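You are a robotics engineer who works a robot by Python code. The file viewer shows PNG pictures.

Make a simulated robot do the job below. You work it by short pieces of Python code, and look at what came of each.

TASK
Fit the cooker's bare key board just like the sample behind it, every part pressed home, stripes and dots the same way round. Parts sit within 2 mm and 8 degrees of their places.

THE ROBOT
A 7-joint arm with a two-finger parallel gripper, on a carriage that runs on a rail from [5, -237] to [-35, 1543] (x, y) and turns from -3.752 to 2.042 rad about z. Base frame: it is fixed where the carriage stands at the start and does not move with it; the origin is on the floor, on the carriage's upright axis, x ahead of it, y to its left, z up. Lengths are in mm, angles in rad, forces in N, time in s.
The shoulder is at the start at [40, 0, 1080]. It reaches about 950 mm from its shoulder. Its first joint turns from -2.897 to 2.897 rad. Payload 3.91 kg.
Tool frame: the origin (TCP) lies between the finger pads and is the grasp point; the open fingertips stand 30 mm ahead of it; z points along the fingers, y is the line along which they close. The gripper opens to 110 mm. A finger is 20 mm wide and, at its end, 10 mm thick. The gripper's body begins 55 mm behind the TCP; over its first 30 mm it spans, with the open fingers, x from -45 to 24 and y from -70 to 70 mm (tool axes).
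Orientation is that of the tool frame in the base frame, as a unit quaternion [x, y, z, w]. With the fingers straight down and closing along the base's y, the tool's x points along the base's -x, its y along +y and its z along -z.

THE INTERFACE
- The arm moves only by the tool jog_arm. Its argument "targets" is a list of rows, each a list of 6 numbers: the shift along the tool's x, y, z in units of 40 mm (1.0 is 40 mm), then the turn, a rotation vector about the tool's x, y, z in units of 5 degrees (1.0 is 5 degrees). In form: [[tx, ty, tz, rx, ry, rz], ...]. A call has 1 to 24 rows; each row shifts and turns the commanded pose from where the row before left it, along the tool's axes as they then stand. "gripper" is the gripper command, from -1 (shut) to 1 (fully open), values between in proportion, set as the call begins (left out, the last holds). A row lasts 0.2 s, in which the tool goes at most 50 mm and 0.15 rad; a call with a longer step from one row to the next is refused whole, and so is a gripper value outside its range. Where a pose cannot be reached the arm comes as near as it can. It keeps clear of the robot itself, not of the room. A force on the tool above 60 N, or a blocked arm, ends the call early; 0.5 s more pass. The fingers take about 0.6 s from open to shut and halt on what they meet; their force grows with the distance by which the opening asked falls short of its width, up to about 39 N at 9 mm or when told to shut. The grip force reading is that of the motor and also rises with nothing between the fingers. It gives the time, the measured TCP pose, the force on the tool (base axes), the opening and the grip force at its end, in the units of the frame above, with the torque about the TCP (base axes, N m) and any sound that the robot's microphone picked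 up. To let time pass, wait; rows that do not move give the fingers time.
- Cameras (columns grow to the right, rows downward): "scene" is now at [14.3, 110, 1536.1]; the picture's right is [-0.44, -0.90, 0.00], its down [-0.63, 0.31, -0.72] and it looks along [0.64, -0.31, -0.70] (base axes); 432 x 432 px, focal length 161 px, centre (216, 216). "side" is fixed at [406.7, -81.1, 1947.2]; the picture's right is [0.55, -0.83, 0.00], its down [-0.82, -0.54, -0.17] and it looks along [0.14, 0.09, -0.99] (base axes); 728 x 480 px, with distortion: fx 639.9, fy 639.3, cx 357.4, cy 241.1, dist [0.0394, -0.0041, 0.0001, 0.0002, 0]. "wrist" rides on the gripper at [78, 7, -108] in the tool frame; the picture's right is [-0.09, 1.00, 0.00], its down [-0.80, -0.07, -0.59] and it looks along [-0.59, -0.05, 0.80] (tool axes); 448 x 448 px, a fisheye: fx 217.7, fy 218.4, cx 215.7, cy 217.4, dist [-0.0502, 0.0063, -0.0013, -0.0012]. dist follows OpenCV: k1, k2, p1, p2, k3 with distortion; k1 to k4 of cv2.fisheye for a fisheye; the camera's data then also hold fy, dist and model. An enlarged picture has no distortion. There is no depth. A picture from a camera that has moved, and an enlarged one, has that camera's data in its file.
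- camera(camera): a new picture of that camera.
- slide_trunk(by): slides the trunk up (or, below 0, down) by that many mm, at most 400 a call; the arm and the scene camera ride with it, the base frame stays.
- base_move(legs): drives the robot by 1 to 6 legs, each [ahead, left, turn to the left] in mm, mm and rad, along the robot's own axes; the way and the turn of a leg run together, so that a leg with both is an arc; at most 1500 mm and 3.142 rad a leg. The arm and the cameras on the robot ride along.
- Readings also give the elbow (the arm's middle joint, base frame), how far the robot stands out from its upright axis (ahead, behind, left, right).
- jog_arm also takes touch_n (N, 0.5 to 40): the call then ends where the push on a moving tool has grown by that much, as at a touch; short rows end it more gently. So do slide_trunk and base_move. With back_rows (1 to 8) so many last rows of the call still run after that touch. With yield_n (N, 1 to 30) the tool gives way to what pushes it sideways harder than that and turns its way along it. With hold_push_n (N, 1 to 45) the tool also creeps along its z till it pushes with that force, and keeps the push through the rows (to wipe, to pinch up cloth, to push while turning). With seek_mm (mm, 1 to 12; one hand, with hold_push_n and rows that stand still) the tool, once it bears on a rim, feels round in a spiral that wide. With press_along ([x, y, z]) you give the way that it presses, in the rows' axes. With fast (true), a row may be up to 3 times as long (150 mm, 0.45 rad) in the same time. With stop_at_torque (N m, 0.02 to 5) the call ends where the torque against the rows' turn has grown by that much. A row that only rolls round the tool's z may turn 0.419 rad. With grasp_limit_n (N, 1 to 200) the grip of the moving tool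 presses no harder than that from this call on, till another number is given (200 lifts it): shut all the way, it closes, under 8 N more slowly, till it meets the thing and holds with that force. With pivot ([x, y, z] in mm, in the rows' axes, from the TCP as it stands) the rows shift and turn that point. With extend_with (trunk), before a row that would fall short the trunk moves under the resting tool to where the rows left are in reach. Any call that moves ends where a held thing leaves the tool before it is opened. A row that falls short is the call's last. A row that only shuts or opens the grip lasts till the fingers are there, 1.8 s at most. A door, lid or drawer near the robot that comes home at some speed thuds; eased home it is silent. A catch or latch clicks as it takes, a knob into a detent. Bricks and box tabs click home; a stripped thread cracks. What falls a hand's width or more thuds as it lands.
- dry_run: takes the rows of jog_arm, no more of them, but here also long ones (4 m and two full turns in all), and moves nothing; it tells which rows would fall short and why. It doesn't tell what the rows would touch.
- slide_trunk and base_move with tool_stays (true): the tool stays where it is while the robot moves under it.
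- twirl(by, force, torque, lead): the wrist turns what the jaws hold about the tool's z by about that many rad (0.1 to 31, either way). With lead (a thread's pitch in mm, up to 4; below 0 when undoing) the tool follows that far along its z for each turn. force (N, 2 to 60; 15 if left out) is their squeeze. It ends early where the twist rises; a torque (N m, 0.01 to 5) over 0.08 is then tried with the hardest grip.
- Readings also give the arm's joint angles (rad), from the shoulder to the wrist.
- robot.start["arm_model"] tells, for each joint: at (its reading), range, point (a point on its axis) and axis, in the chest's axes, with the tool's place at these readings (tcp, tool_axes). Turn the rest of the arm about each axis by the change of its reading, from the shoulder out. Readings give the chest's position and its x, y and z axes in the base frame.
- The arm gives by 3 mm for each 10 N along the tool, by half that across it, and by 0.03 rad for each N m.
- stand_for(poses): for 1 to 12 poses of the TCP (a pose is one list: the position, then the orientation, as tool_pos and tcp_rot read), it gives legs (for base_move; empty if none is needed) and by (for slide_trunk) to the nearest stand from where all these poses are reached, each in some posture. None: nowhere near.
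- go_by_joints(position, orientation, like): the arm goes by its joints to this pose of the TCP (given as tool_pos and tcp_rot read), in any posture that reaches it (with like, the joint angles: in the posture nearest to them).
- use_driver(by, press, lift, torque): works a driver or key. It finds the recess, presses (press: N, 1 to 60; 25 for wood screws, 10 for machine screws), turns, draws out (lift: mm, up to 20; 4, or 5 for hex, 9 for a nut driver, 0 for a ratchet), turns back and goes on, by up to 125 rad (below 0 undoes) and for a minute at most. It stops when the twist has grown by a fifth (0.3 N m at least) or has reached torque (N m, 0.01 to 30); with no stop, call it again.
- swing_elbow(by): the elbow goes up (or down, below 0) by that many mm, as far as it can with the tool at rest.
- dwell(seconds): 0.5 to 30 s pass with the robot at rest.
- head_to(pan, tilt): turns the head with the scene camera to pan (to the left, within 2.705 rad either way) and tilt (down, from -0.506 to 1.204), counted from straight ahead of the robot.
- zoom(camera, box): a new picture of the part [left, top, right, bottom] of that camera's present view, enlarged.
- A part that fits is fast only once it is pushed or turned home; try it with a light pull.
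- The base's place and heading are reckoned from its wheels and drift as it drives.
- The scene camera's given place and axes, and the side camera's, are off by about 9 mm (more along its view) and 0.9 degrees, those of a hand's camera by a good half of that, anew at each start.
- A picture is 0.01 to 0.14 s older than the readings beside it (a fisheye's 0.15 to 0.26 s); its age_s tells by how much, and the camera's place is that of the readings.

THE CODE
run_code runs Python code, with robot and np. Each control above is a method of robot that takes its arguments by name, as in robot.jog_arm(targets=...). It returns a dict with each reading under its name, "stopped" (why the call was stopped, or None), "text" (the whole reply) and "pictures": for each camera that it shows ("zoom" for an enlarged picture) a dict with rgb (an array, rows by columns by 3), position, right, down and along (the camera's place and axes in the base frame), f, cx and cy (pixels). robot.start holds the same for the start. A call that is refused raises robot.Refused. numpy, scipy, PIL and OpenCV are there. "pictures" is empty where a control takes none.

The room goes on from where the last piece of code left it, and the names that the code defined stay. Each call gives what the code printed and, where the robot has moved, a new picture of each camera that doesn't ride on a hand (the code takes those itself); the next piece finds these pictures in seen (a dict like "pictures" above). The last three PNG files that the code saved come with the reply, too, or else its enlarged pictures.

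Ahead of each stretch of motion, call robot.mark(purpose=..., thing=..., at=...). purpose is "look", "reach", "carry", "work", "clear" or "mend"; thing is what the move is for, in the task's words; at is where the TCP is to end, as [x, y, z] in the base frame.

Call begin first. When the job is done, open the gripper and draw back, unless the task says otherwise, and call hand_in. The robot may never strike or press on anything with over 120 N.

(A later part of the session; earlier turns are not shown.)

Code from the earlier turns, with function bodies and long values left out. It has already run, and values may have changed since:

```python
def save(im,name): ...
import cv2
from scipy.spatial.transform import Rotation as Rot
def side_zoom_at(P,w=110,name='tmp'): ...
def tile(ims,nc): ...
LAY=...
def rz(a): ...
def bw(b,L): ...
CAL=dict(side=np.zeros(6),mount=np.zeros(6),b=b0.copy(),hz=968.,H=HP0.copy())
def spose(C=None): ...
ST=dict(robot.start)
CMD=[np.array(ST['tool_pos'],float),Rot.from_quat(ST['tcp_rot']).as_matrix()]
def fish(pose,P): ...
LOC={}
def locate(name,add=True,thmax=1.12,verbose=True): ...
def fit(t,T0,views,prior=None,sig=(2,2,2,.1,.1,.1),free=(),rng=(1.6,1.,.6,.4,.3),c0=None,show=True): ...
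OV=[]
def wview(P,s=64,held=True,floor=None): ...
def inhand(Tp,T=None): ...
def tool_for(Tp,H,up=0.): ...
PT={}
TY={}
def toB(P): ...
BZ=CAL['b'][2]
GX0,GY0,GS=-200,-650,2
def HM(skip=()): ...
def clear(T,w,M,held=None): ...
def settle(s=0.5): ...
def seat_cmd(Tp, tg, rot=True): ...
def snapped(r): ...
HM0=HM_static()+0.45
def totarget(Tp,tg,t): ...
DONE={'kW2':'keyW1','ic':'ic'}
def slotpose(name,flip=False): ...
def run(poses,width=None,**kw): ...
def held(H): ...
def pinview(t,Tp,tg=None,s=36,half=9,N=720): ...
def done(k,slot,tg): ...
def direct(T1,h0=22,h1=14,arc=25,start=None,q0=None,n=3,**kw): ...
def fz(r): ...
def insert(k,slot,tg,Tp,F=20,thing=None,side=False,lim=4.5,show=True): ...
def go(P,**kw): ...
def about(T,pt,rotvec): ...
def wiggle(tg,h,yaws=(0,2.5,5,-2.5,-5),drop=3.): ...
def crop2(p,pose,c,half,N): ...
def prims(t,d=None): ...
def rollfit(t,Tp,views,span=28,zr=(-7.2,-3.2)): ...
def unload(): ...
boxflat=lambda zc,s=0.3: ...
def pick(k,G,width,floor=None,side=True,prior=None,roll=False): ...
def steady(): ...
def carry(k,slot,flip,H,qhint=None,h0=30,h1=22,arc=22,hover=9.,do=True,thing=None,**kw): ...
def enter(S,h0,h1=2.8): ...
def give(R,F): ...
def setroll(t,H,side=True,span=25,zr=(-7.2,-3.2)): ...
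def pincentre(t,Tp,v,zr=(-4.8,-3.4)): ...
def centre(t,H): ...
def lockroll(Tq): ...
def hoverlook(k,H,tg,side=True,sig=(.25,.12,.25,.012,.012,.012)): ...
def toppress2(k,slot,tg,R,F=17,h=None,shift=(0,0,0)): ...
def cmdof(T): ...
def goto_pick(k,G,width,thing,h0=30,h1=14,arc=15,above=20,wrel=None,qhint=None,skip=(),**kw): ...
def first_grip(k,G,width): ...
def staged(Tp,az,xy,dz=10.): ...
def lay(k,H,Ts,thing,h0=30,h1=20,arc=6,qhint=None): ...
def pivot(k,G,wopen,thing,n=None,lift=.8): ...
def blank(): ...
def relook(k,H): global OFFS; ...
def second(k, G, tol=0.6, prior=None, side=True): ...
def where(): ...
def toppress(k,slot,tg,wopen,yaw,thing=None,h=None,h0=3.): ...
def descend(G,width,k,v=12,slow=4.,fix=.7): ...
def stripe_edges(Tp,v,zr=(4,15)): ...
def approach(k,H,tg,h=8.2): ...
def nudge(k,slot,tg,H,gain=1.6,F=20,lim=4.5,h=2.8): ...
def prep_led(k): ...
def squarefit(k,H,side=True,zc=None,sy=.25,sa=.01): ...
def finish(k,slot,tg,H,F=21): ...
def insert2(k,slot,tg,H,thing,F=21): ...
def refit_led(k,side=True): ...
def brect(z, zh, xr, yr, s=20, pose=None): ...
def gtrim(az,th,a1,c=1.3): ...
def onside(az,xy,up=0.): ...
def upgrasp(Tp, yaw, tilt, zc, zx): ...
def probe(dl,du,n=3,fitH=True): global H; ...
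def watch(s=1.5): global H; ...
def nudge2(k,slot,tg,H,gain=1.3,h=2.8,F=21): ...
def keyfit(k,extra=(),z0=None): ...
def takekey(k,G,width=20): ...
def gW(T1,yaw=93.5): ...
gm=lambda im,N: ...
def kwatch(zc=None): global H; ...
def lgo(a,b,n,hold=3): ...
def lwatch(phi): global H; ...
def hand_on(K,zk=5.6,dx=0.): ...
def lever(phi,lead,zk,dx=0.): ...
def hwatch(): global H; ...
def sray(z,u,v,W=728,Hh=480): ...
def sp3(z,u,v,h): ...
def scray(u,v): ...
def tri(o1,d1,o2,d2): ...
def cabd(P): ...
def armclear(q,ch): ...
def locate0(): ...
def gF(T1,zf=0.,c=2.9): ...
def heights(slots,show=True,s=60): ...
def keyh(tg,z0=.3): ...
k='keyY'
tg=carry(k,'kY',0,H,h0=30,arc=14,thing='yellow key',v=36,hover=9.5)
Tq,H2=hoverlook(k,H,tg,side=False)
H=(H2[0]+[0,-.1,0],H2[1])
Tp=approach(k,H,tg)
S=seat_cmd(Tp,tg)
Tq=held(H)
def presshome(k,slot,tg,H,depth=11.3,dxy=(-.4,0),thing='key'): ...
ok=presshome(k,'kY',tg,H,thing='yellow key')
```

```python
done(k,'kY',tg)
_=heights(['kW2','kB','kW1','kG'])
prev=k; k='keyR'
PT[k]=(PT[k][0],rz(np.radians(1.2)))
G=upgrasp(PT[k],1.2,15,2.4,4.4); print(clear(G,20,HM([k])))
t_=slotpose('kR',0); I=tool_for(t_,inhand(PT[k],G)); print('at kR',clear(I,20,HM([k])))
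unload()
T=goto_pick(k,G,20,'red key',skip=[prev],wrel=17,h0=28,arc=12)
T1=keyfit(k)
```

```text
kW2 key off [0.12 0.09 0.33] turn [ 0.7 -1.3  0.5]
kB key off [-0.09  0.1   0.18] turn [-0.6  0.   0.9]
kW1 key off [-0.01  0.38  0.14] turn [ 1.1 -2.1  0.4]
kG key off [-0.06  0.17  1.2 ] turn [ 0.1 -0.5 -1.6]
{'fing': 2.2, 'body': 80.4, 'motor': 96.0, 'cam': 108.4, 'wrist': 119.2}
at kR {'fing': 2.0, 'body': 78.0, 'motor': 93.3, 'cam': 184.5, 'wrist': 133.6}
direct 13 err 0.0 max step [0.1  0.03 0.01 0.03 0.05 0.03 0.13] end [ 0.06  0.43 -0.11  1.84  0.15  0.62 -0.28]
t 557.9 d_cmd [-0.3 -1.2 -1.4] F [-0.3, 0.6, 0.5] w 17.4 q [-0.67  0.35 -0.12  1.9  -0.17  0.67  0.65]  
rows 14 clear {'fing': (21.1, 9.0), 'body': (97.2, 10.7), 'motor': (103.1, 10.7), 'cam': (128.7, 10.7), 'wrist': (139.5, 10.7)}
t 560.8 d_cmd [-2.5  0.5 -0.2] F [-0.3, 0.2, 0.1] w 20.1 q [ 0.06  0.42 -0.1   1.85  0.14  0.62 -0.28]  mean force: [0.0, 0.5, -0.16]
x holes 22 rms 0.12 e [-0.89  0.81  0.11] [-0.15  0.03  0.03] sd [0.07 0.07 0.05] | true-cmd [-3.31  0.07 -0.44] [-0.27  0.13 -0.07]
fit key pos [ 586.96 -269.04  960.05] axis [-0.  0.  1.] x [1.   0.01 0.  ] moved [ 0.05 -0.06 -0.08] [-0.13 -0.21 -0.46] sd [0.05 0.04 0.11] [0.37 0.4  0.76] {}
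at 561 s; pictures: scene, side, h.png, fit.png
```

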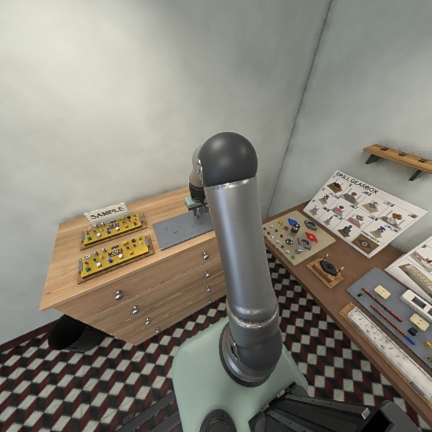

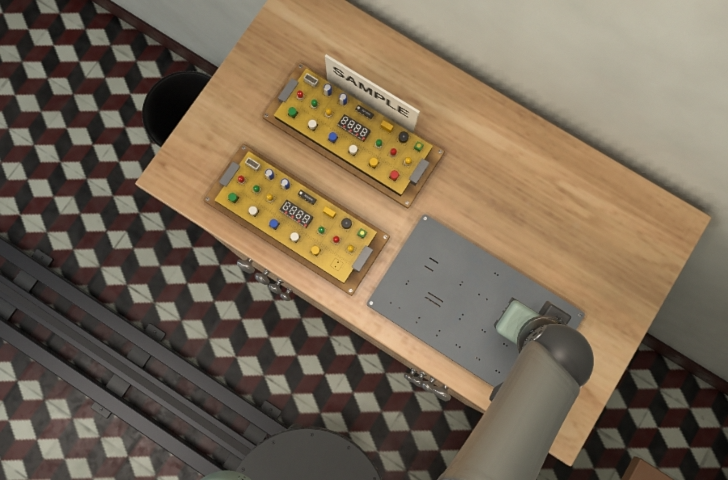

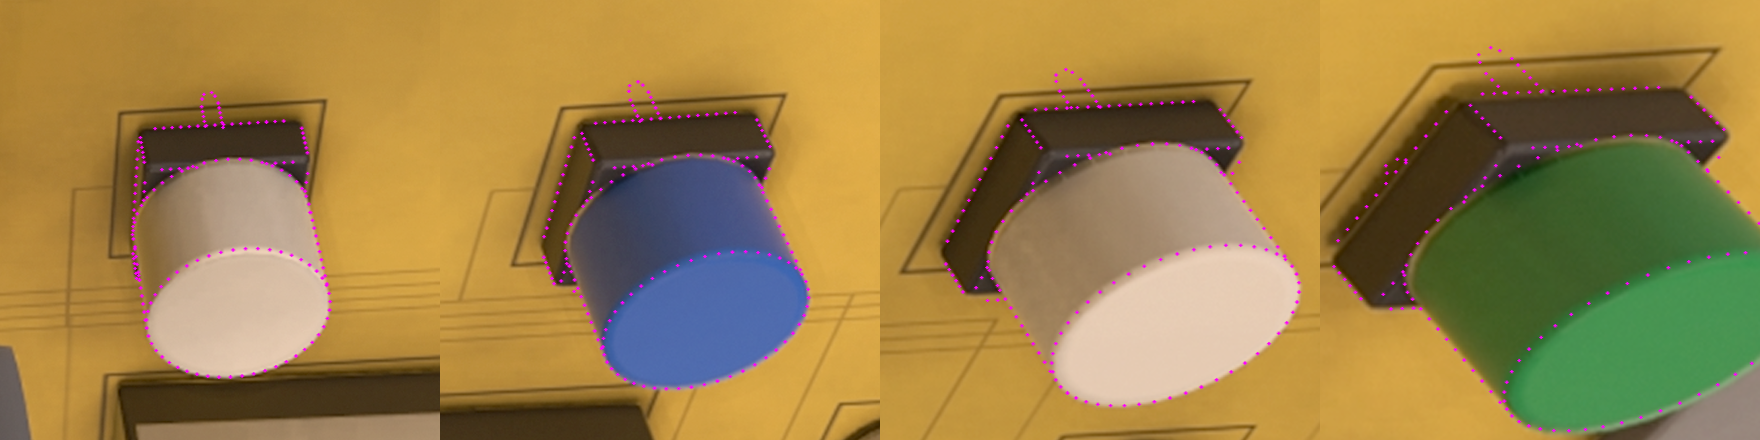

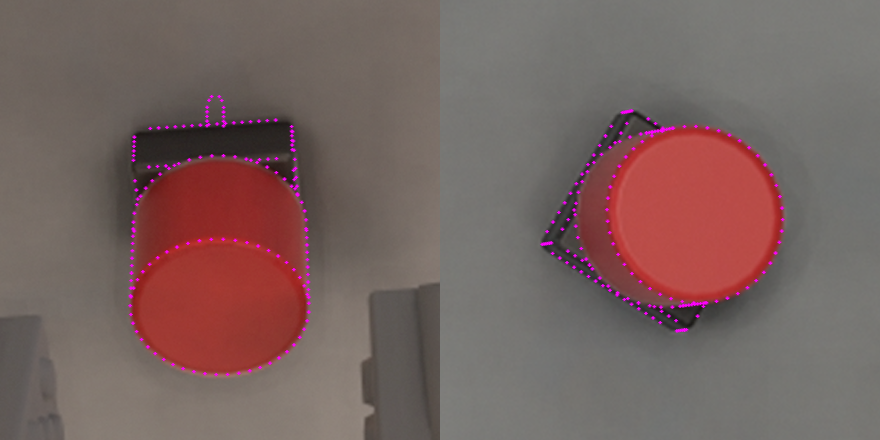

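```python
PT[k]=(T1[0],rz(np.radians(.9))); G=upgrasp(PT[k],1.2,15,2.6,4.6)
H=takekey(k,G); save(tile(OV,1),'a.png')
```

```text
clear at grasp {'fing': 2.3, 'body': 80.5, 'motor': 96.1, 'cam': 108.5, 'wrist': 119.3}
t 562.9 d_cmd [-2.2  0.6 -1.6] F [-0.1, 0.4, 0.4] w 20.1 q [ 0.08  0.45 -0.09  1.87  0.16  0.57 -0.3 ]  
x holes 22 rms 0.16 e [-1.22  0.76  0.3 ] [-0.12 -0.03  0.03] sd [0.05 0.06 0.04] | true-cmd [-3.04 -0.57 -0.58] [-0.04  0.03 -0.13]
off plan [-0.18 -0.65 -0.21]
t 563.4 d_cmd [-0.9  1.2 -0.8] F [0.0, -1.2, -0.4] w 20.1 q [ 0.07  0.45 -0.09  1.86  0.16  0.57 -0.3 ]  
t 564.2 d_cmd [-0.9  1.1 -0.8] F [0.2, 0.4, -0.2] w 11.4 q [ 0.07  0.45 -0.09  1.86  0.16  0.57 -0.3 ]  mean force: [-0.3, -0.02, 0.01]
x holes 22 rms 0.15 e [-2.13  0.23 -1.23] [-0.17 -0.11 -0.03] sd [0.05 0.06 0.04] | true-cmd [-2.79 -0.34 -0.63] [-0.11 -0.06 -0.12]
vs plan [ 0.25  0.23 -0.05]
[ 3.81 -0.31 34.31]
fit key pos [ 587.16 -268.83  960.04] axis [ 0. -0.  1.] x [ 1.    0.01 -0.  ] moved [ 0.21  0.19 -0.  ] [ 0.1   0.08 -0.23] sd [0.13 0.15 0.11] [0.65 0.61 1.02] {}
in hand [ 3.61 -0.11 34.37] change [-0.19  0.2   0.06] [-0.04  0.08  0.25] corners along the part [2.53, 7.8]
at 564 s; pictures: scene, side, a.png
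```

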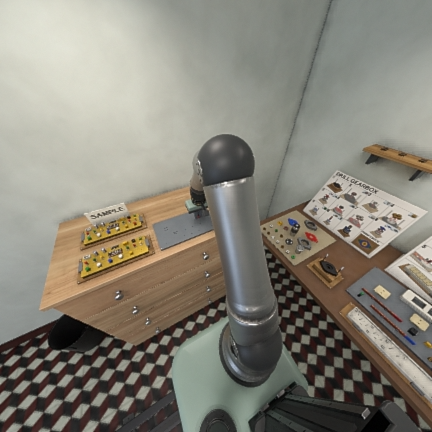

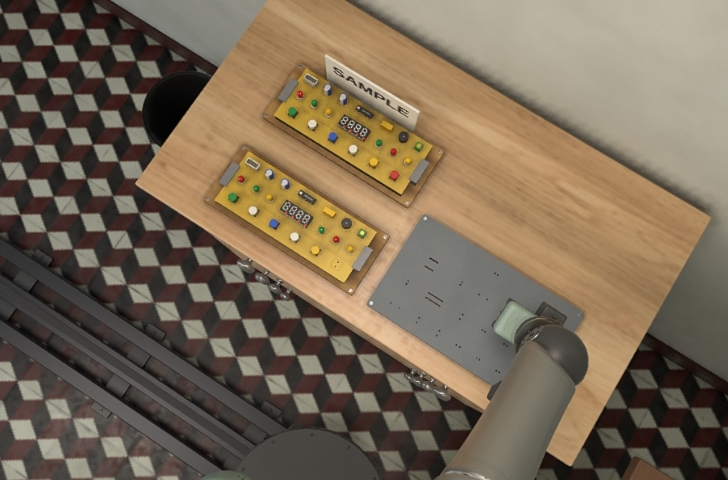

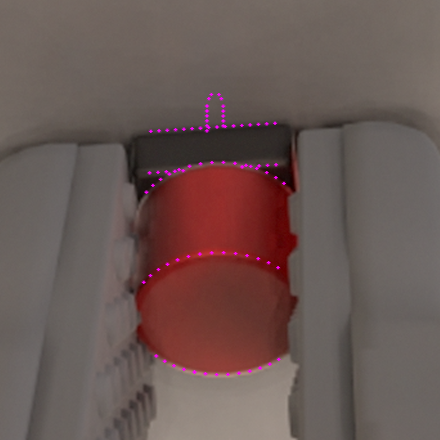

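```python
xs=np.arange(-45,30,5); ys=np.arange(-130,-100,2)
print('   ',ys)
for x in xs: print(x, np.round([HM0[int((x-GX0)*GS),int((y-GY0)*GS)] for y in ys],0).astype(int))
t_=slotpose('kR',0); I=tool_for(t_,H)
print([toB(np.array([I[0]+I[1]@[a,b,c]]))[0].round(1).tolist() for a in(10,-10) for b in(-15.7,) for c in (30,20)])
z=side_zoom_at(bw(CAL['b'],(-10,-108))[0],80); save(z['rgb'] if 'rgb' in z else z['p']['rgb'],'a.png')
```

```text
    [-130 -128 -126 -124 -122 -120 -118 -116 -114 -112 -110 -108 -106 -104 -102]
-45 [-14 -14 -14 -14 -14   0   0   0   0   0   0   0   0   0   0]
-40 [-14 -14 -14 -14 -14   0   0   0   0   0   0   0   0   0   0]
-35 [-14 -14 -14 -14 -14   0   0   0   0   0   0   0   0   0   0]
-30 [-14 -14 -14 -14 -14   0   0   0   0   0   0   0   0   0   0]
-25 [-14 -14 -14 -14 -14   0   0   0   0   0   0   0   0   0   0]
-20 [5 5 5 5 5 5 5 0 0 0 0 0 0 0 0]
-15 [5 5 5 5 5 5 5 0 0 0 0 0 0 0 0]
-10 [5 5 5 5 5 5 5 0 0 0 0 0 0 0 0]
-5 [5 5 5 5 5 5 5 0 0 0 0 0 0 0 0]
0 [5 5 5 5 5 5 5 0 0 0 0 0 0 0 0]
5 [5 5 5 5 5 5 5 0 0 0 0 0 0 0 0]
10 [5 5 5 5 5 5 5 0 0 0 0 0 0 0 0]
15 [5 5 5 5 5 5 5 0 0 0 0 0 0 0 0]
20 [-14 -14 -14 -14 -14   0   0   0   0   0   0   0   0   0   0]
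25 [-14 -14 -14 -14 -14   0   0   0   0   0   0   0   0   0   0]
[[-38.2, -110.7, 2.5], [-40.8, -110.7, 12.2], [-18.9, -110.5, 7.8], [-21.5, -110.5, 17.4]]
at 564 s; pictures: a.png
```

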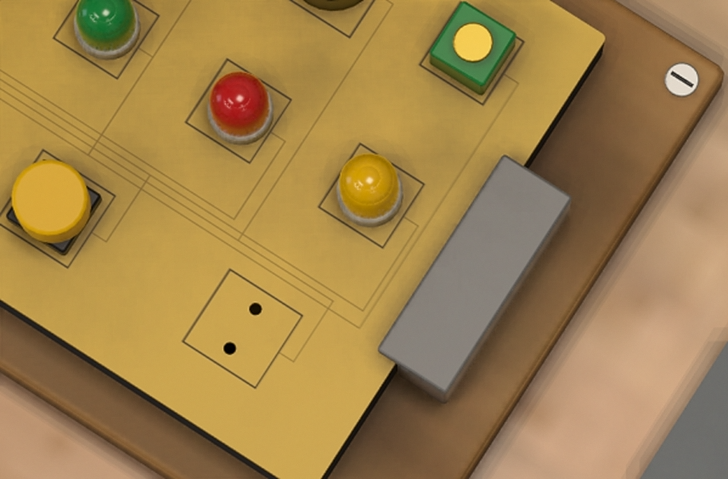

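```python
tg=slotpose('kR',0); hov=tool_for(tg,H,9.); hov=(hov[0]+[2.7,0,.3],hov[1])
P=direct(hov,h0=30,h1=22,arc=14,v1=2,acc=9,v=36)
robot.mark(purpose='carry',thing='red key',at=list(map(float,tool_for(tg,H)[0])))
go(P,skip=[k],held=('key',H)); settle()
print(ST['gripper_width'],ST['stopped'])
Tq,H2=hoverlook(k,H,tg,side=False); print(H2[0],H[0])
```

```text
direct 13 err 0.0 max step [0.08 0.04 0.01 0.03 0.04 0.03 0.1 ] end [-0.58  0.34 -0.1   1.97 -0.15  0.6   0.58]
rows 16 clear {'fing': (6.2, 0.0), 'body': (84.2, 0.0), 'motor': (95.4, 12.7), 'cam': (112.2, 0.0), 'wrist': (123.2, 0.0), 'part': (-0.9, 0.0)}
t 567.5 d_cmd [-1.5 -0.7 -0.4] F [-0.5, 0.8, -0.1] w 11.4 q [-0.57  0.34 -0.09  1.97 -0.15  0.6   0.58]  mean force: [-0.04, 0.15, -0.07]
11.4 None
x holes 23 rms 0.09 e [ 0.03 -0.12 -1.86] [-0.07  0.04 -0.01] sd [0.1  0.06 0.12] | true-cmd [-2.11 -0.94  0.24] [ 0.12  0.05 -0.14]
as gripped: tips to target [[-0.56, 0.85, -9.54], [-0.56, 0.87, -9.54]] turn [-0.12 -0.05  0.14]
fit key pos [500.54  18.63 983.59] axis [ 0. -0.  1.] x [ 1.    0.02 -0.  ] moved [0.14 0.02 0.14] [-0.05  0.09  0.  ] sd [0.17 0.08 0.18] [0.48 0.47 0.11] {}
in hand [ 3.45 -0.1  34.27] change [-0.16  0.01 -0.1 ] [ 0.05  0.09 -0.02] corners along the part [2.38, 7.68]
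tips to target [[-0.68, 0.85, -9.69], [-0.68, 0.87, -9.67]] turn [-0.07 -0.15  0.14]
[ 3.45 -0.1  34.27] [ 3.61 -0.11 34.37]
at 568 s; pictures: scene, side, a.png
```

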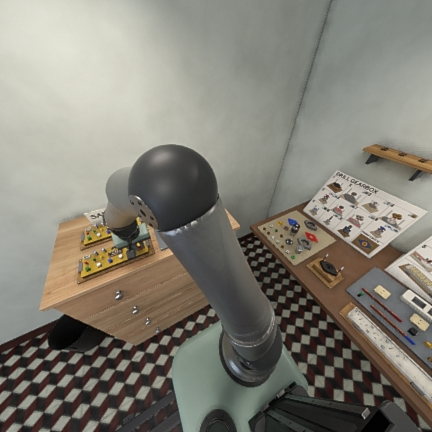

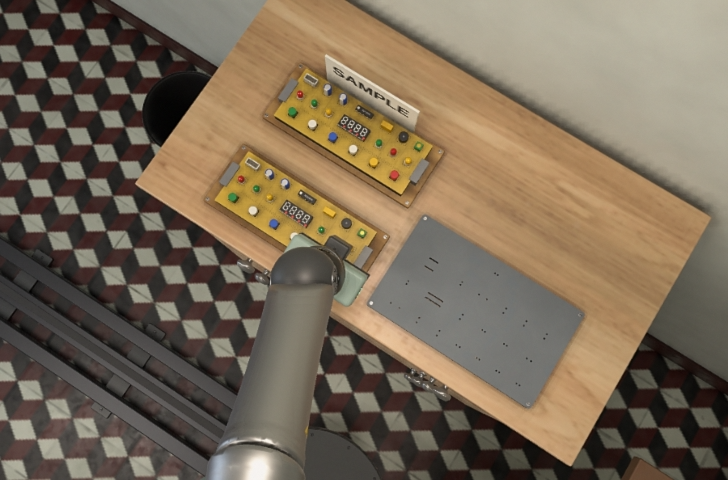

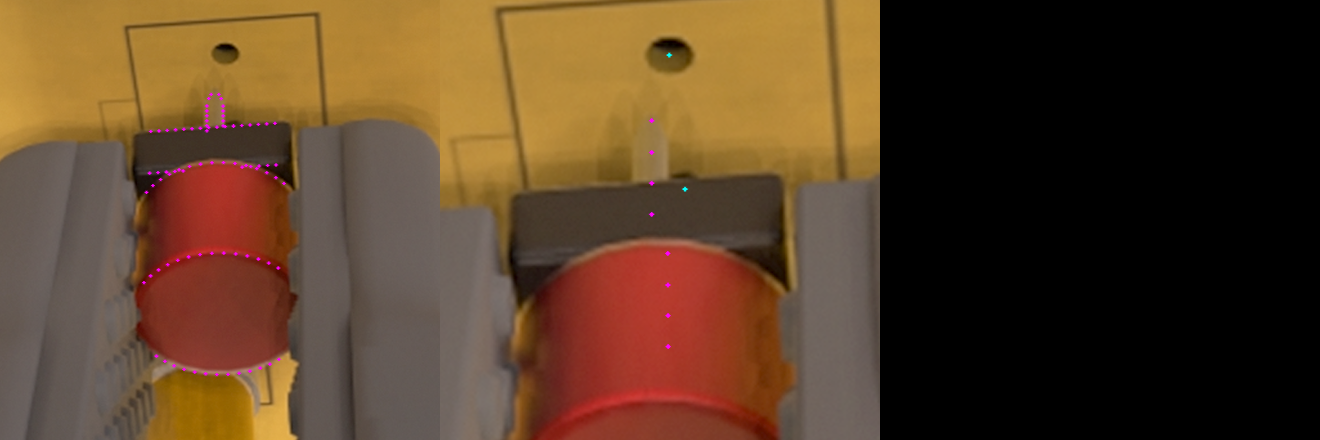

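```python
H=(H[0]+[0,-.05,0],H[1])
Tp=approach(k,H,tg)
S=seat_cmd(Tp,tg)
robot.mark(purpose='work',thing='press the red key home',at=list(map(float,S[0])))
r=enter(S,Tp[0][2]-tg[0][2]); locate('x',add=False); Tq=held(H); totarget(Tq,tg,'key')
save(pinview('key',Tq,tg,s=40,half=12,N=640),'a.png')
```

```text
t 568.9 d_cmd [-1.2 -1.3 -0.5] F [-0.7, 0.5, 0.4] w 11.4 q [-0.58  0.34 -0.09  1.98 -0.15  0.59  0.58]  mean force: [-0.08, 0.04, -0.48]
x holes 23 rms 0.09 e [ 0.35  0.05 -0.03] [0.11 0.04 0.01] sd [0.1  0.06 0.11] | true-cmd [-2.76 -1.14  0.03] [ 0.24  0.09 -0.27]
tips to target [[0.68, 0.12, -7.99], [0.68, 0.14, -7.98]] turn [-0.12 -0.04  0.13]
t 570.6 d_cmd [-2.  -0.6  1.8] F [0.2, -0.9, 3.9] w 11.4 q [-0.57  0.34 -0.09  1.98 -0.15  0.58  0.58]  mean force: [0.38, -0.45, 4.99]
x holes 21 rms 0.07 e [0.63 0.38 0.01] [ 0.03 -0.03 -0.04] sd [0.15 0.07 0.14] | true-cmd [-2.81 -1.25  2.03] [ 0.35 -0.02  0.03]
tips to target [[-0.03, 0.03, -4.8], [-0.03, -0.01, -4.82]] turn [-0.11  0.1  -0.3 ]
at 571 s; pictures: scene, side, a.png
```

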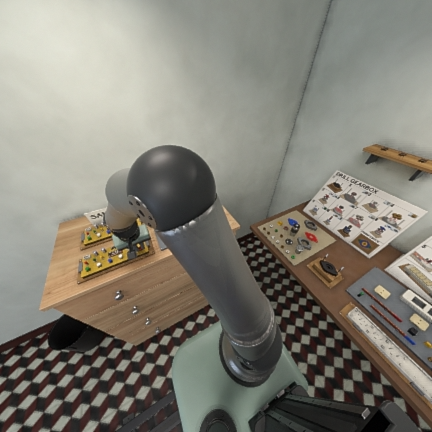

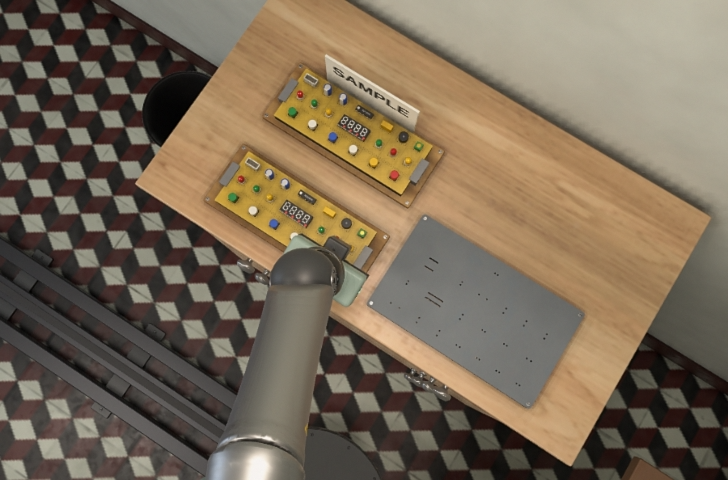

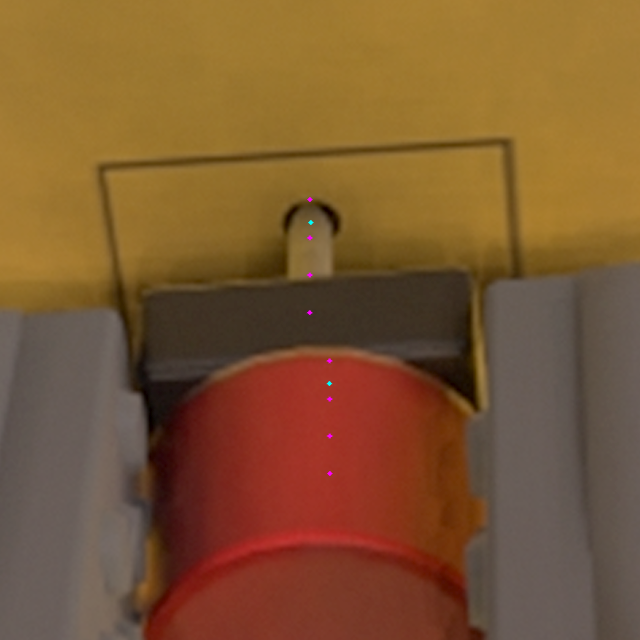

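```python
ok=presshome(k,'kR',tg,H,thing='red key',dxy=(-.3,0)); print(ok)
```

```text
t 572.1 d_cmd [-1.  -2.8  7.8] F [-2.9, -4.0, 21.1] w 11.4 q [-0.59  0.35 -0.1   1.98 -0.17  0.56  0.6 ]  mean force: [-2.93, -3.63, 20.59] | heard: snap
x holes 20 rms 0.08 e [-1.7   0.9   0.87] [-0.09 -0.07 -0.04] sd [0.15 0.08 0.14] | true-cmd [-2.86 -1.09  7.96] [-0.03 -0.42 -0.14]
tips to target [[0.04, 0.14, 0.56], [0.05, 0.12, 0.49]] turn [ 0.27  0.51 -0.13]
t 573.8 d_cmd [-1.1 -2.8 -0.8] F [0.3, -0.5, 2.0] w 11.4 q [-0.58  0.35 -0.09  1.98 -0.16  0.57  0.59]  mean force: [0.82, -0.23, 2.16]
x holes 20 rms 0.07 e [-0.46  0.22 -1.09] [-0.06  0.07  0.02] sd [0.15 0.07 0.14] | true-cmd [-2.95 -1.17 -0.73] [-0.01 -0.06 -0.05]
tips to target [[0.08, 0.21, 0.4], [0.08, 0.18, 0.38]] turn [ 0.25  0.15 -0.23]
True
at 574 s; pictures: scene, side, a.png
```

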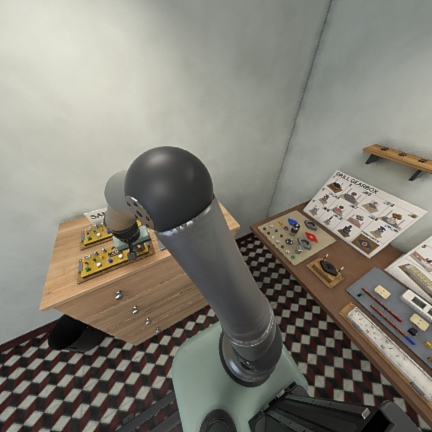

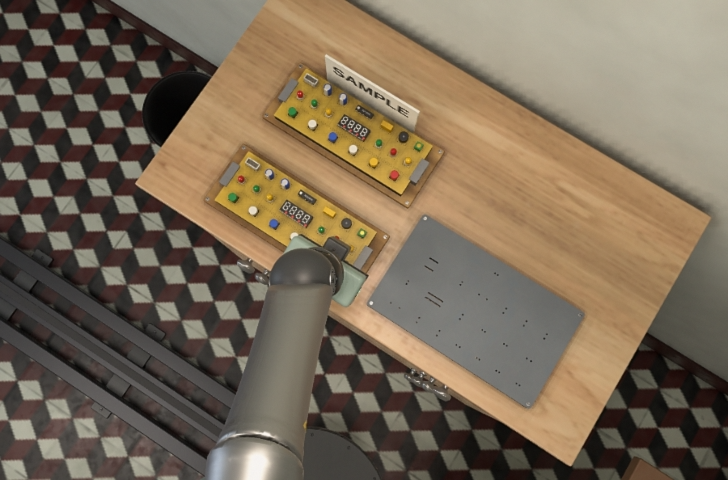

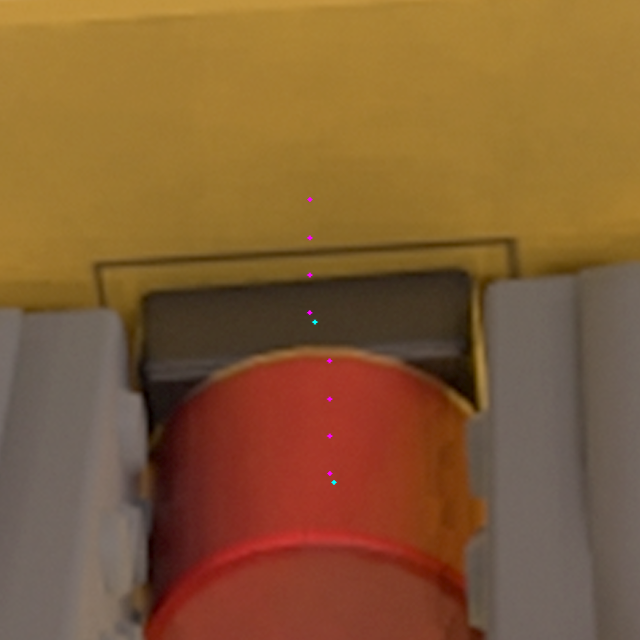

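```python
c=(CMD[0].copy(),CMD[1].copy())
r=run([(c[0]+[0,0,z],c[1]) for z in(.9,1.7,1.7,1.7,1.7)]); locate('x',add=False); totarget(held(H),tg,'key')
done(k,'kR',tg)
_=heights(['kY','kW2','kB','kW1','kG'])
```

```text
t 574.9 d_cmd [-1.1 -2.8 -2.4] F [0.3, 0.6, -3.0] w 11.4 q [-0.58  0.35 -0.09  1.98 -0.16  0.58  0.59]  mean force: [0.23, 0.24, -2.93]
x holes 20 rms 0.08 e [-1.21  1.4  -0.19] [ 0.01  0.01 -0.01] sd [0.15 0.08 0.14] | true-cmd [-3.05 -1.08 -2.23] [-0.02  0.05 -0.03]
tips to target [[0.25, 0.12, 0.2], [0.25, 0.09, 0.19]] turn [ 0.26  0.04 -0.24]
kY key off [ 0.09  0.09 -0.29] turn [ 0.2 -0.5  0.9]
kW2 key off [0.07 0.02 0.18] turn [ 0.5 -0.8  0.8]
kB key off [-0.2   0.05 -0.05] turn [-0.9  0.5  1.3]
kW1 key off [-0.21  0.24  0.12] turn [ 0.1 -0.9  0.2]
kG key off [-0.32 -0.19  0.38] turn [-2.7  0.8 -1.2]
at 575 s; pictures: scene, side, h.png
```

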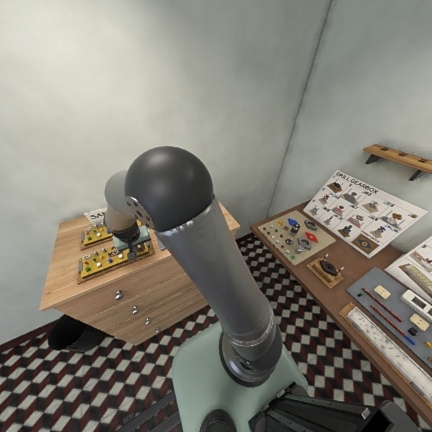

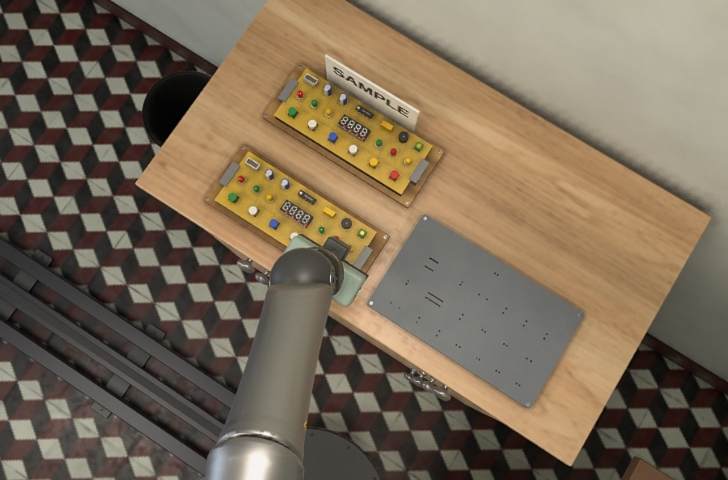

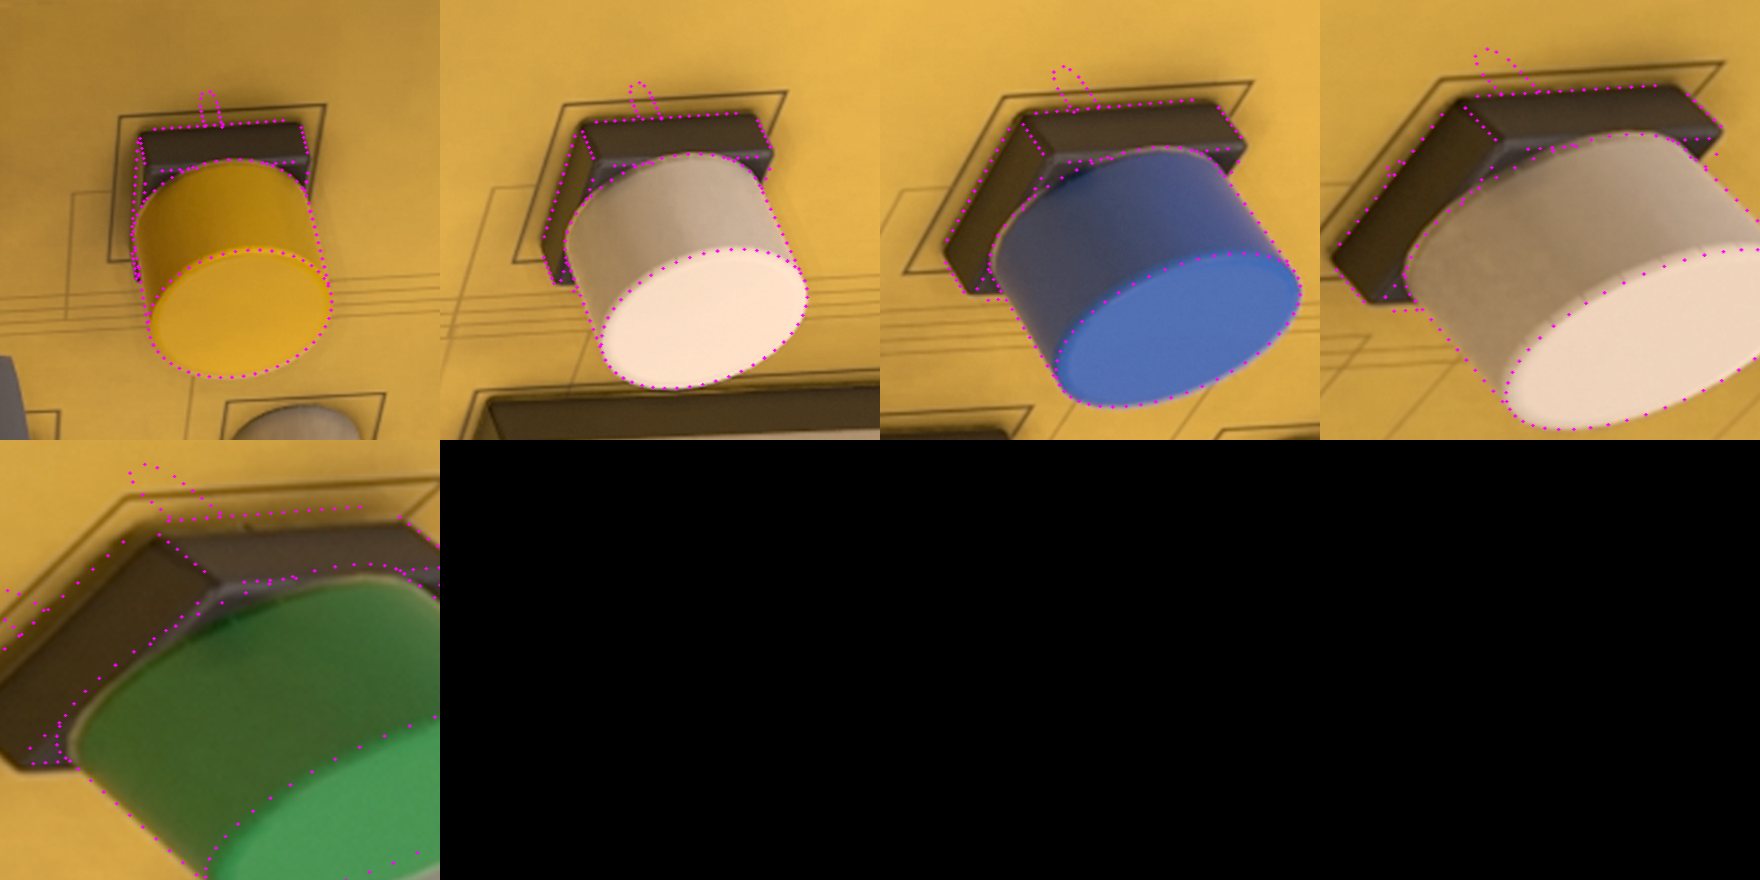

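```python
_=heights(['lR1','lG1','lY1','disp','lG2','lR2','conn','capA','capB','ic','film','buz'])
```

```text
lR1 led off [-0.15  0.35  0.27] turn [ 1.9  0.4 -0. ]
lG1 led off [ 0.23 -0.23 -0.1 ] turn [-0.1  0.2  0.2]
lY1 led off [-0.36  0.12  0.65] turn [-0.5  1.   0. ]
disp disp off [ 0.01 -0.05  0.16] turn [-0.6 -0.4 -0.9]
lG2 led off [ 0.07 -0.27 -0.06] turn [ 0.4  0.  -0. ]
lR2 led off [-0.  0.  0.] turn [0. 0. 0.]
conn conn off [-0.2  -0.07  0.05] turn [0.5 3.2 0.7]
capA cap off [-0.15  0.18  0.25] turn [ 1.2  0.9 -0.1]
capB cap off [-0.06 -0.14  0.21] turn [ 0.3  1.1 -0.2]
ic ic off [ 0.06  0.08 -0.18] turn [-0.2 -1.4 -0.7]
film film off [0.01 0.25 0.  ] turn [-0.1 -0.6 -0.5]
buz buz off [-0.01  0.03 -0.47] turn [ 0.1  0.  -0. ]
at 575 s; pictures: h.png
```

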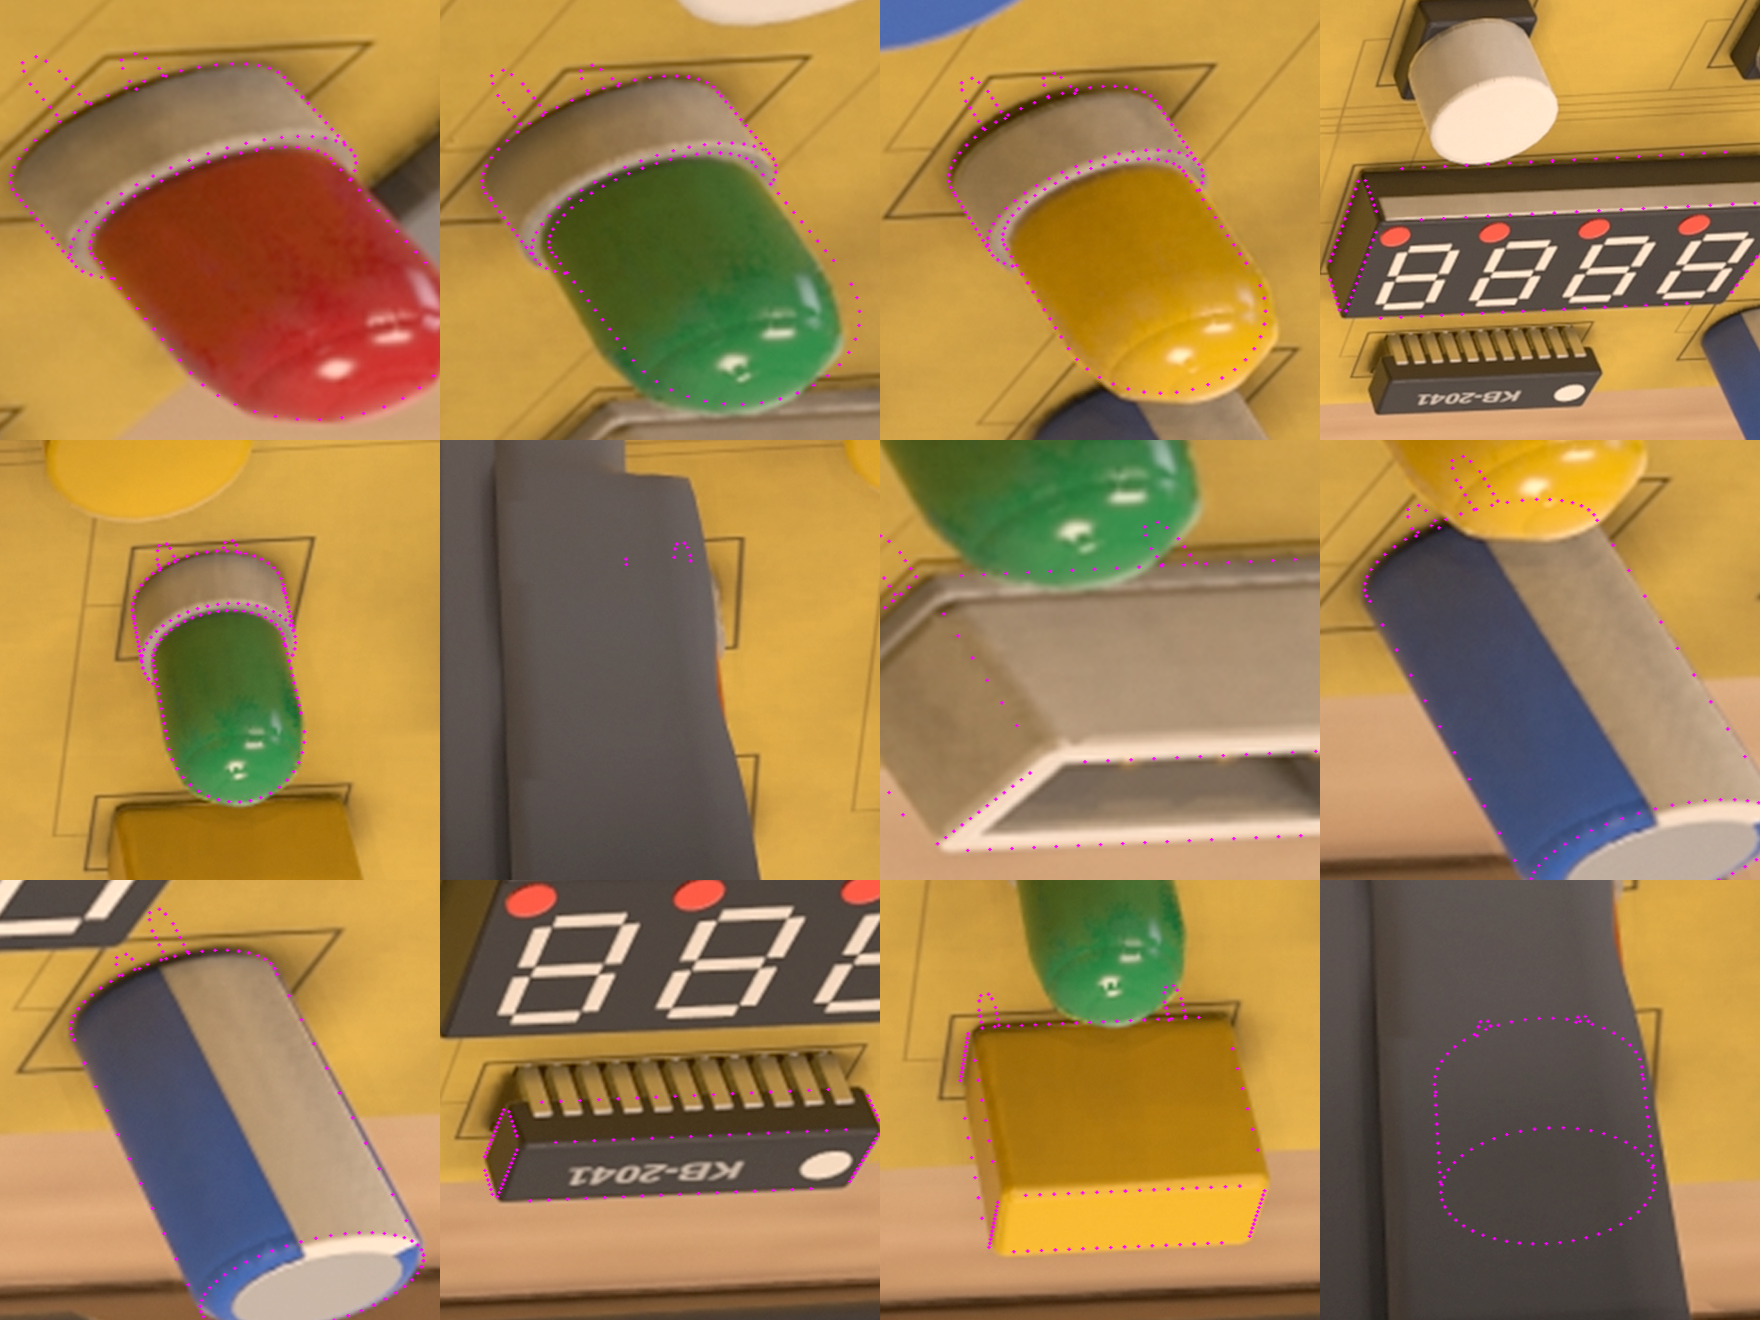

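```python
import io,contextlib
def rectb(p,pose,c,hx,hy,s=16):
    X,Y=np.meshgrid(np.arange(-hx,hx,1/s)+.5/s,np.arange(-hy,hy,1/s)+.5/s,indexing='ij')
    P=np.stack([X+c[0],Y+c[1],np.zeros_like(X)],-1)@rz(CAL['b'][3]).T+np.r_[CAL['b'][:2],BZ]; q=(P-pose[0])@pose[1]
    return cv2.remap(p['rgb'],(p['f']*q[...,0]/q[...,2]+p['cx']-.5).astype(np.float32),(p['f']*q[...,1]/q[...,2]+p['cy']-.5).astype(np.float32),cv2.INTER_CUBIC)
def cen(sl): return {'ic':(31.95,0),'disp':(1.0,0)}.get(sl) or LAY[sl][0]
def ridge(im,axis,s=16):
    g=np.log(im[...,:2].astype(np.float32).sum(2)+20); g=cv2.GaussianBlur(g,(0,0),1.2); d=int(.35*s)
    return np.minimum(np.roll(g,d,axis)-g,np.roll(g,-d,axis)-g)
SV={}; ims=[]
for sl in ['kG','kW1','lR1','lG1','lY1','conn','capA','capB']:
    c=cen(sl); z=side_zoom_at(bw(CAL['b'],c)[0]+[0,0,4],110); SV[sl]=z
    im=rectb(z,spose(),c,15,15); ims.append(im[::-1,::-1].copy())
    o=[]
    for ax in(0,1):
        pr=np.percentile(ridge(im,ax)[:,160:320] if ax==0 else ridge(im,ax)[160:320].T,60,axis=1); t=np.arange(480)/16-15+1/32
        pk=[i for i in range(8,472) if pr[i]>.08 and pr[i]==pr[i-4:i+5].max() and abs(t[i])>4]; o.append([(round(t[i],2),round(float(pr[i]),2)) for i in pk])
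    print(sl,o)
save(np.vstack([np.hstack(ims[:4]),np.hstack(ims[4:])]),'a.png')
```

```text
kG [[(np.float64(-7.28), 0.45), (np.float64(7.34), 0.39)], [(np.float64(-7.28), 0.37), (np.float64(-5.16), 0.18), (np.float64(-4.28), 0.16)]]
kW1 [[(np.float64(-7.28), 0.42), (np.float64(7.34), 0.41), (np.float64(12.28), 0.12), (np.float64(13.59), 0.14)], [(np.float64(-10.47), 0.1), (np.float64(-7.34), 0.35), (np.float64(-5.59), 0.21), (np.float64(-4.84), 0.11)]]
lR1 [[(np.float64(-6.53), 0.44), (np.float64(6.47), 0.44)], [(np.float64(-6.53), 0.39)]]
lG1 [[(np.float64(-6.53), 0.43), (np.float64(6.47), 0.4)], [(np.float64(-6.53), 0.34), (np.float64(6.47), 0.3)]]
lY1 [[(np.float64(-6.47), 0.44), (np.float64(6.53), 0.42)], [(np.float64(-9.66), 0.13), (np.float64(-6.53), 0.37), (np.float64(10.72), 0.14)]]
conn [[(np.float64(-5.97), 0.4), (np.float64(4.03), 0.11), (np.float64(7.34), 0.08)], [(np.float64(-11.97), 0.29)]]
capA [[(np.float64(-7.16), 0.47), (np.float64(7.16), 0.09)], [(np.float64(-10.28), 0.13), (np.float64(-7.22), 0.32)]]
capB [[(np.float64(-7.16), 0.45)], [(np.float64(-10.34), 0.12), (np.float64(-7.22), 0.38)]]
at 575 s; pictures: a.png
```

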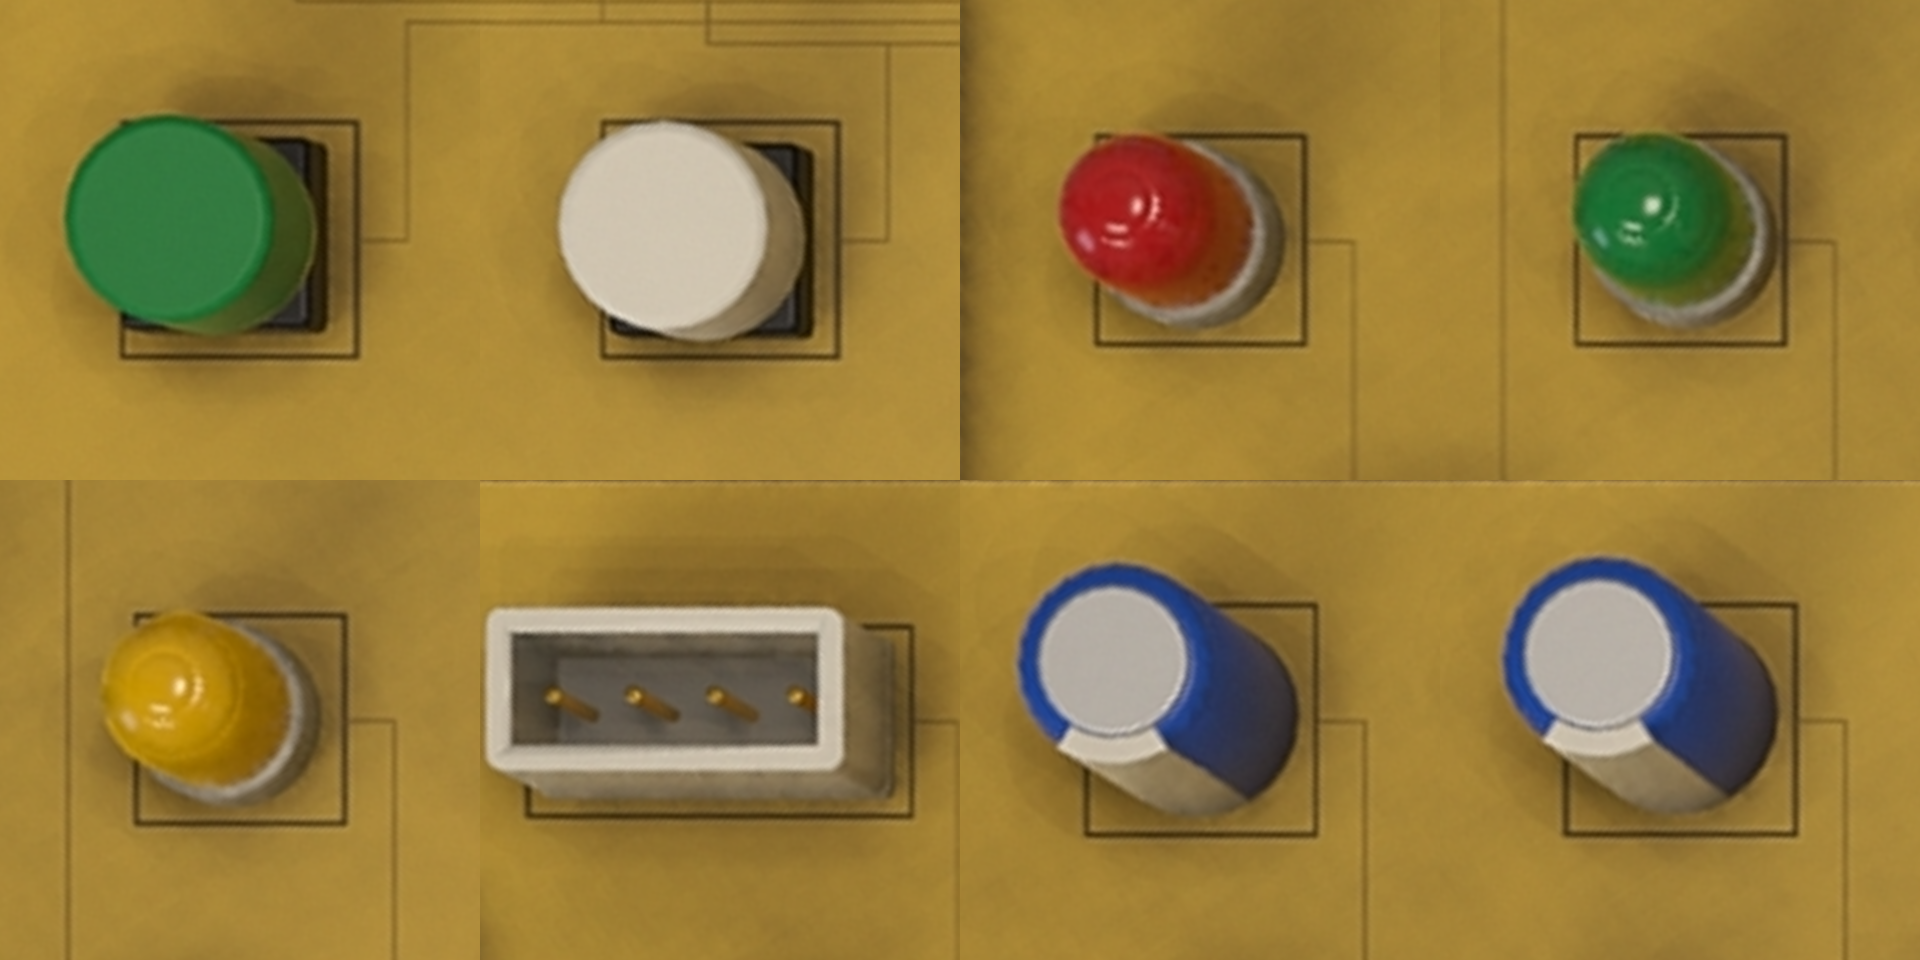

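```python
OUT={'key':(7.3,7.3),'led':(6.5,6.5),'cap':(7.2,7.2),'conn':(6,12)}
def register(v,sl,t):
    c=cen(sl); ax,ay=OUT[t]; s=16; h=int(max(ax,ay)+5); im=rectb(v['p'],v['pose'],c,h,h); tt=np.arange(2*h*s)/s-h+.5/s; out=[]
    for axis,a,b in((0,ax,ay),(1,ay,ax)):
        R=ridge(im,axis); R=R if axis==0 else R.T
        pr=np.clip(R[:,abs(tt)<b],0,.3).mean(1); ds=np.arange(-1,1.01,.02)
        sc=np.array([np.interp(-a+d,tt,pr)+np.interp(a+d,tt,pr) for d in ds]); out.append((ds[sc.argmax()],sc.max()))
    d=rz(CAL['b'][3])@np.array([out[0][0],out[1][0],0]); v['pose']=(v['pose'][0]-d,v['pose'][1]); return np.round(out,2).tolist()
def height2(sl,side=True,z0=.3):
    kk=DONE[sl]; t=TY[kk]; T0=PT[kk]; D=np.linalg.norm(T0[0]-LOC['pose'][0]); uv,th=fish(LOC['pose'],T0[0]+[0,0,5])
    if th[0]>1.15 or uv[0,1]>262: print(sl,'out of view'); return
    ss=int(np.clip(218*(70 if t=='conn' else 52)/D,48,110)); v=wview(T0[0]+[0,0,5],ss); reg=register(v,sl,t) if t in OUT else None
    vs=[v]+([dict(p=SV[sl],pose=spose())] if side and sl in SV else [])
    with contextlib.redirect_stdout(io.StringIO()):
        T1=fit(t,(T0[0]+[0,0,z0],T0[1]),vs,sig=(.4,.4,2,.03,.03,.03),show=False,rng=(1.4,1,.6,.4,.3))
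    print(sl,'reg',reg,'off',(T1[0]-T0[0]).round(2),'turn',np.degrees(Rot.from_matrix(T1[1]@T0[1].T).as_rotvec()).round(1)); return OV[0],v
res_={sl:height2(sl,z0=1. if sl=='kG' else .3) for sl in ['kG','kW1','lR1','lG1','lY1','conn','capA','capB']}
save(tile([v[0] for v in res_.values() if v],4),'a.png')
```

```text
kG reg [[0.08, 0.23], [0.34, 0.18]] off [-0.03 -0.03  1.17] turn [-0.3 -0.6  0.3]
kW1 reg [[0.02, 0.31], [0.2, 0.29]] off [-0.28  0.01  0.13] turn [ 0.1 -0.7 -0.2]
lR1 reg [[0.1, 0.2], [0.34, 0.2]] off [-0.07  0.23  0.15] turn [ 2.2  0.2 -0.1]
lG1 reg [[0.16, 0.25], [0.34, 0.25]] off [ 0.36 -0.08 -0.08] turn [2.9 2.6 0.1]
lY1 reg [[0.04, 0.3], [0.16, 0.37]] off [-0.09  0.27  1.04] turn [ 0.7 -0.4  0.1]
conn reg [[0.22, 0.03], [0.4, 0.1]] off [-0.29 -0.18  0.1 ] turn [-1.2  3.  -0.6]
capA reg [[0.04, 0.05], [0.24, 0.23]] off [ 0.1  -0.19  0.25] turn [ 1.1 -0.   0.2]
capB reg [[0.16, 0.2], [0.2, 0.36]] off [ 0.14 -0.12  0.12] turn [0.3 1.  0. ]
at 575 s; pictures: a.png
```

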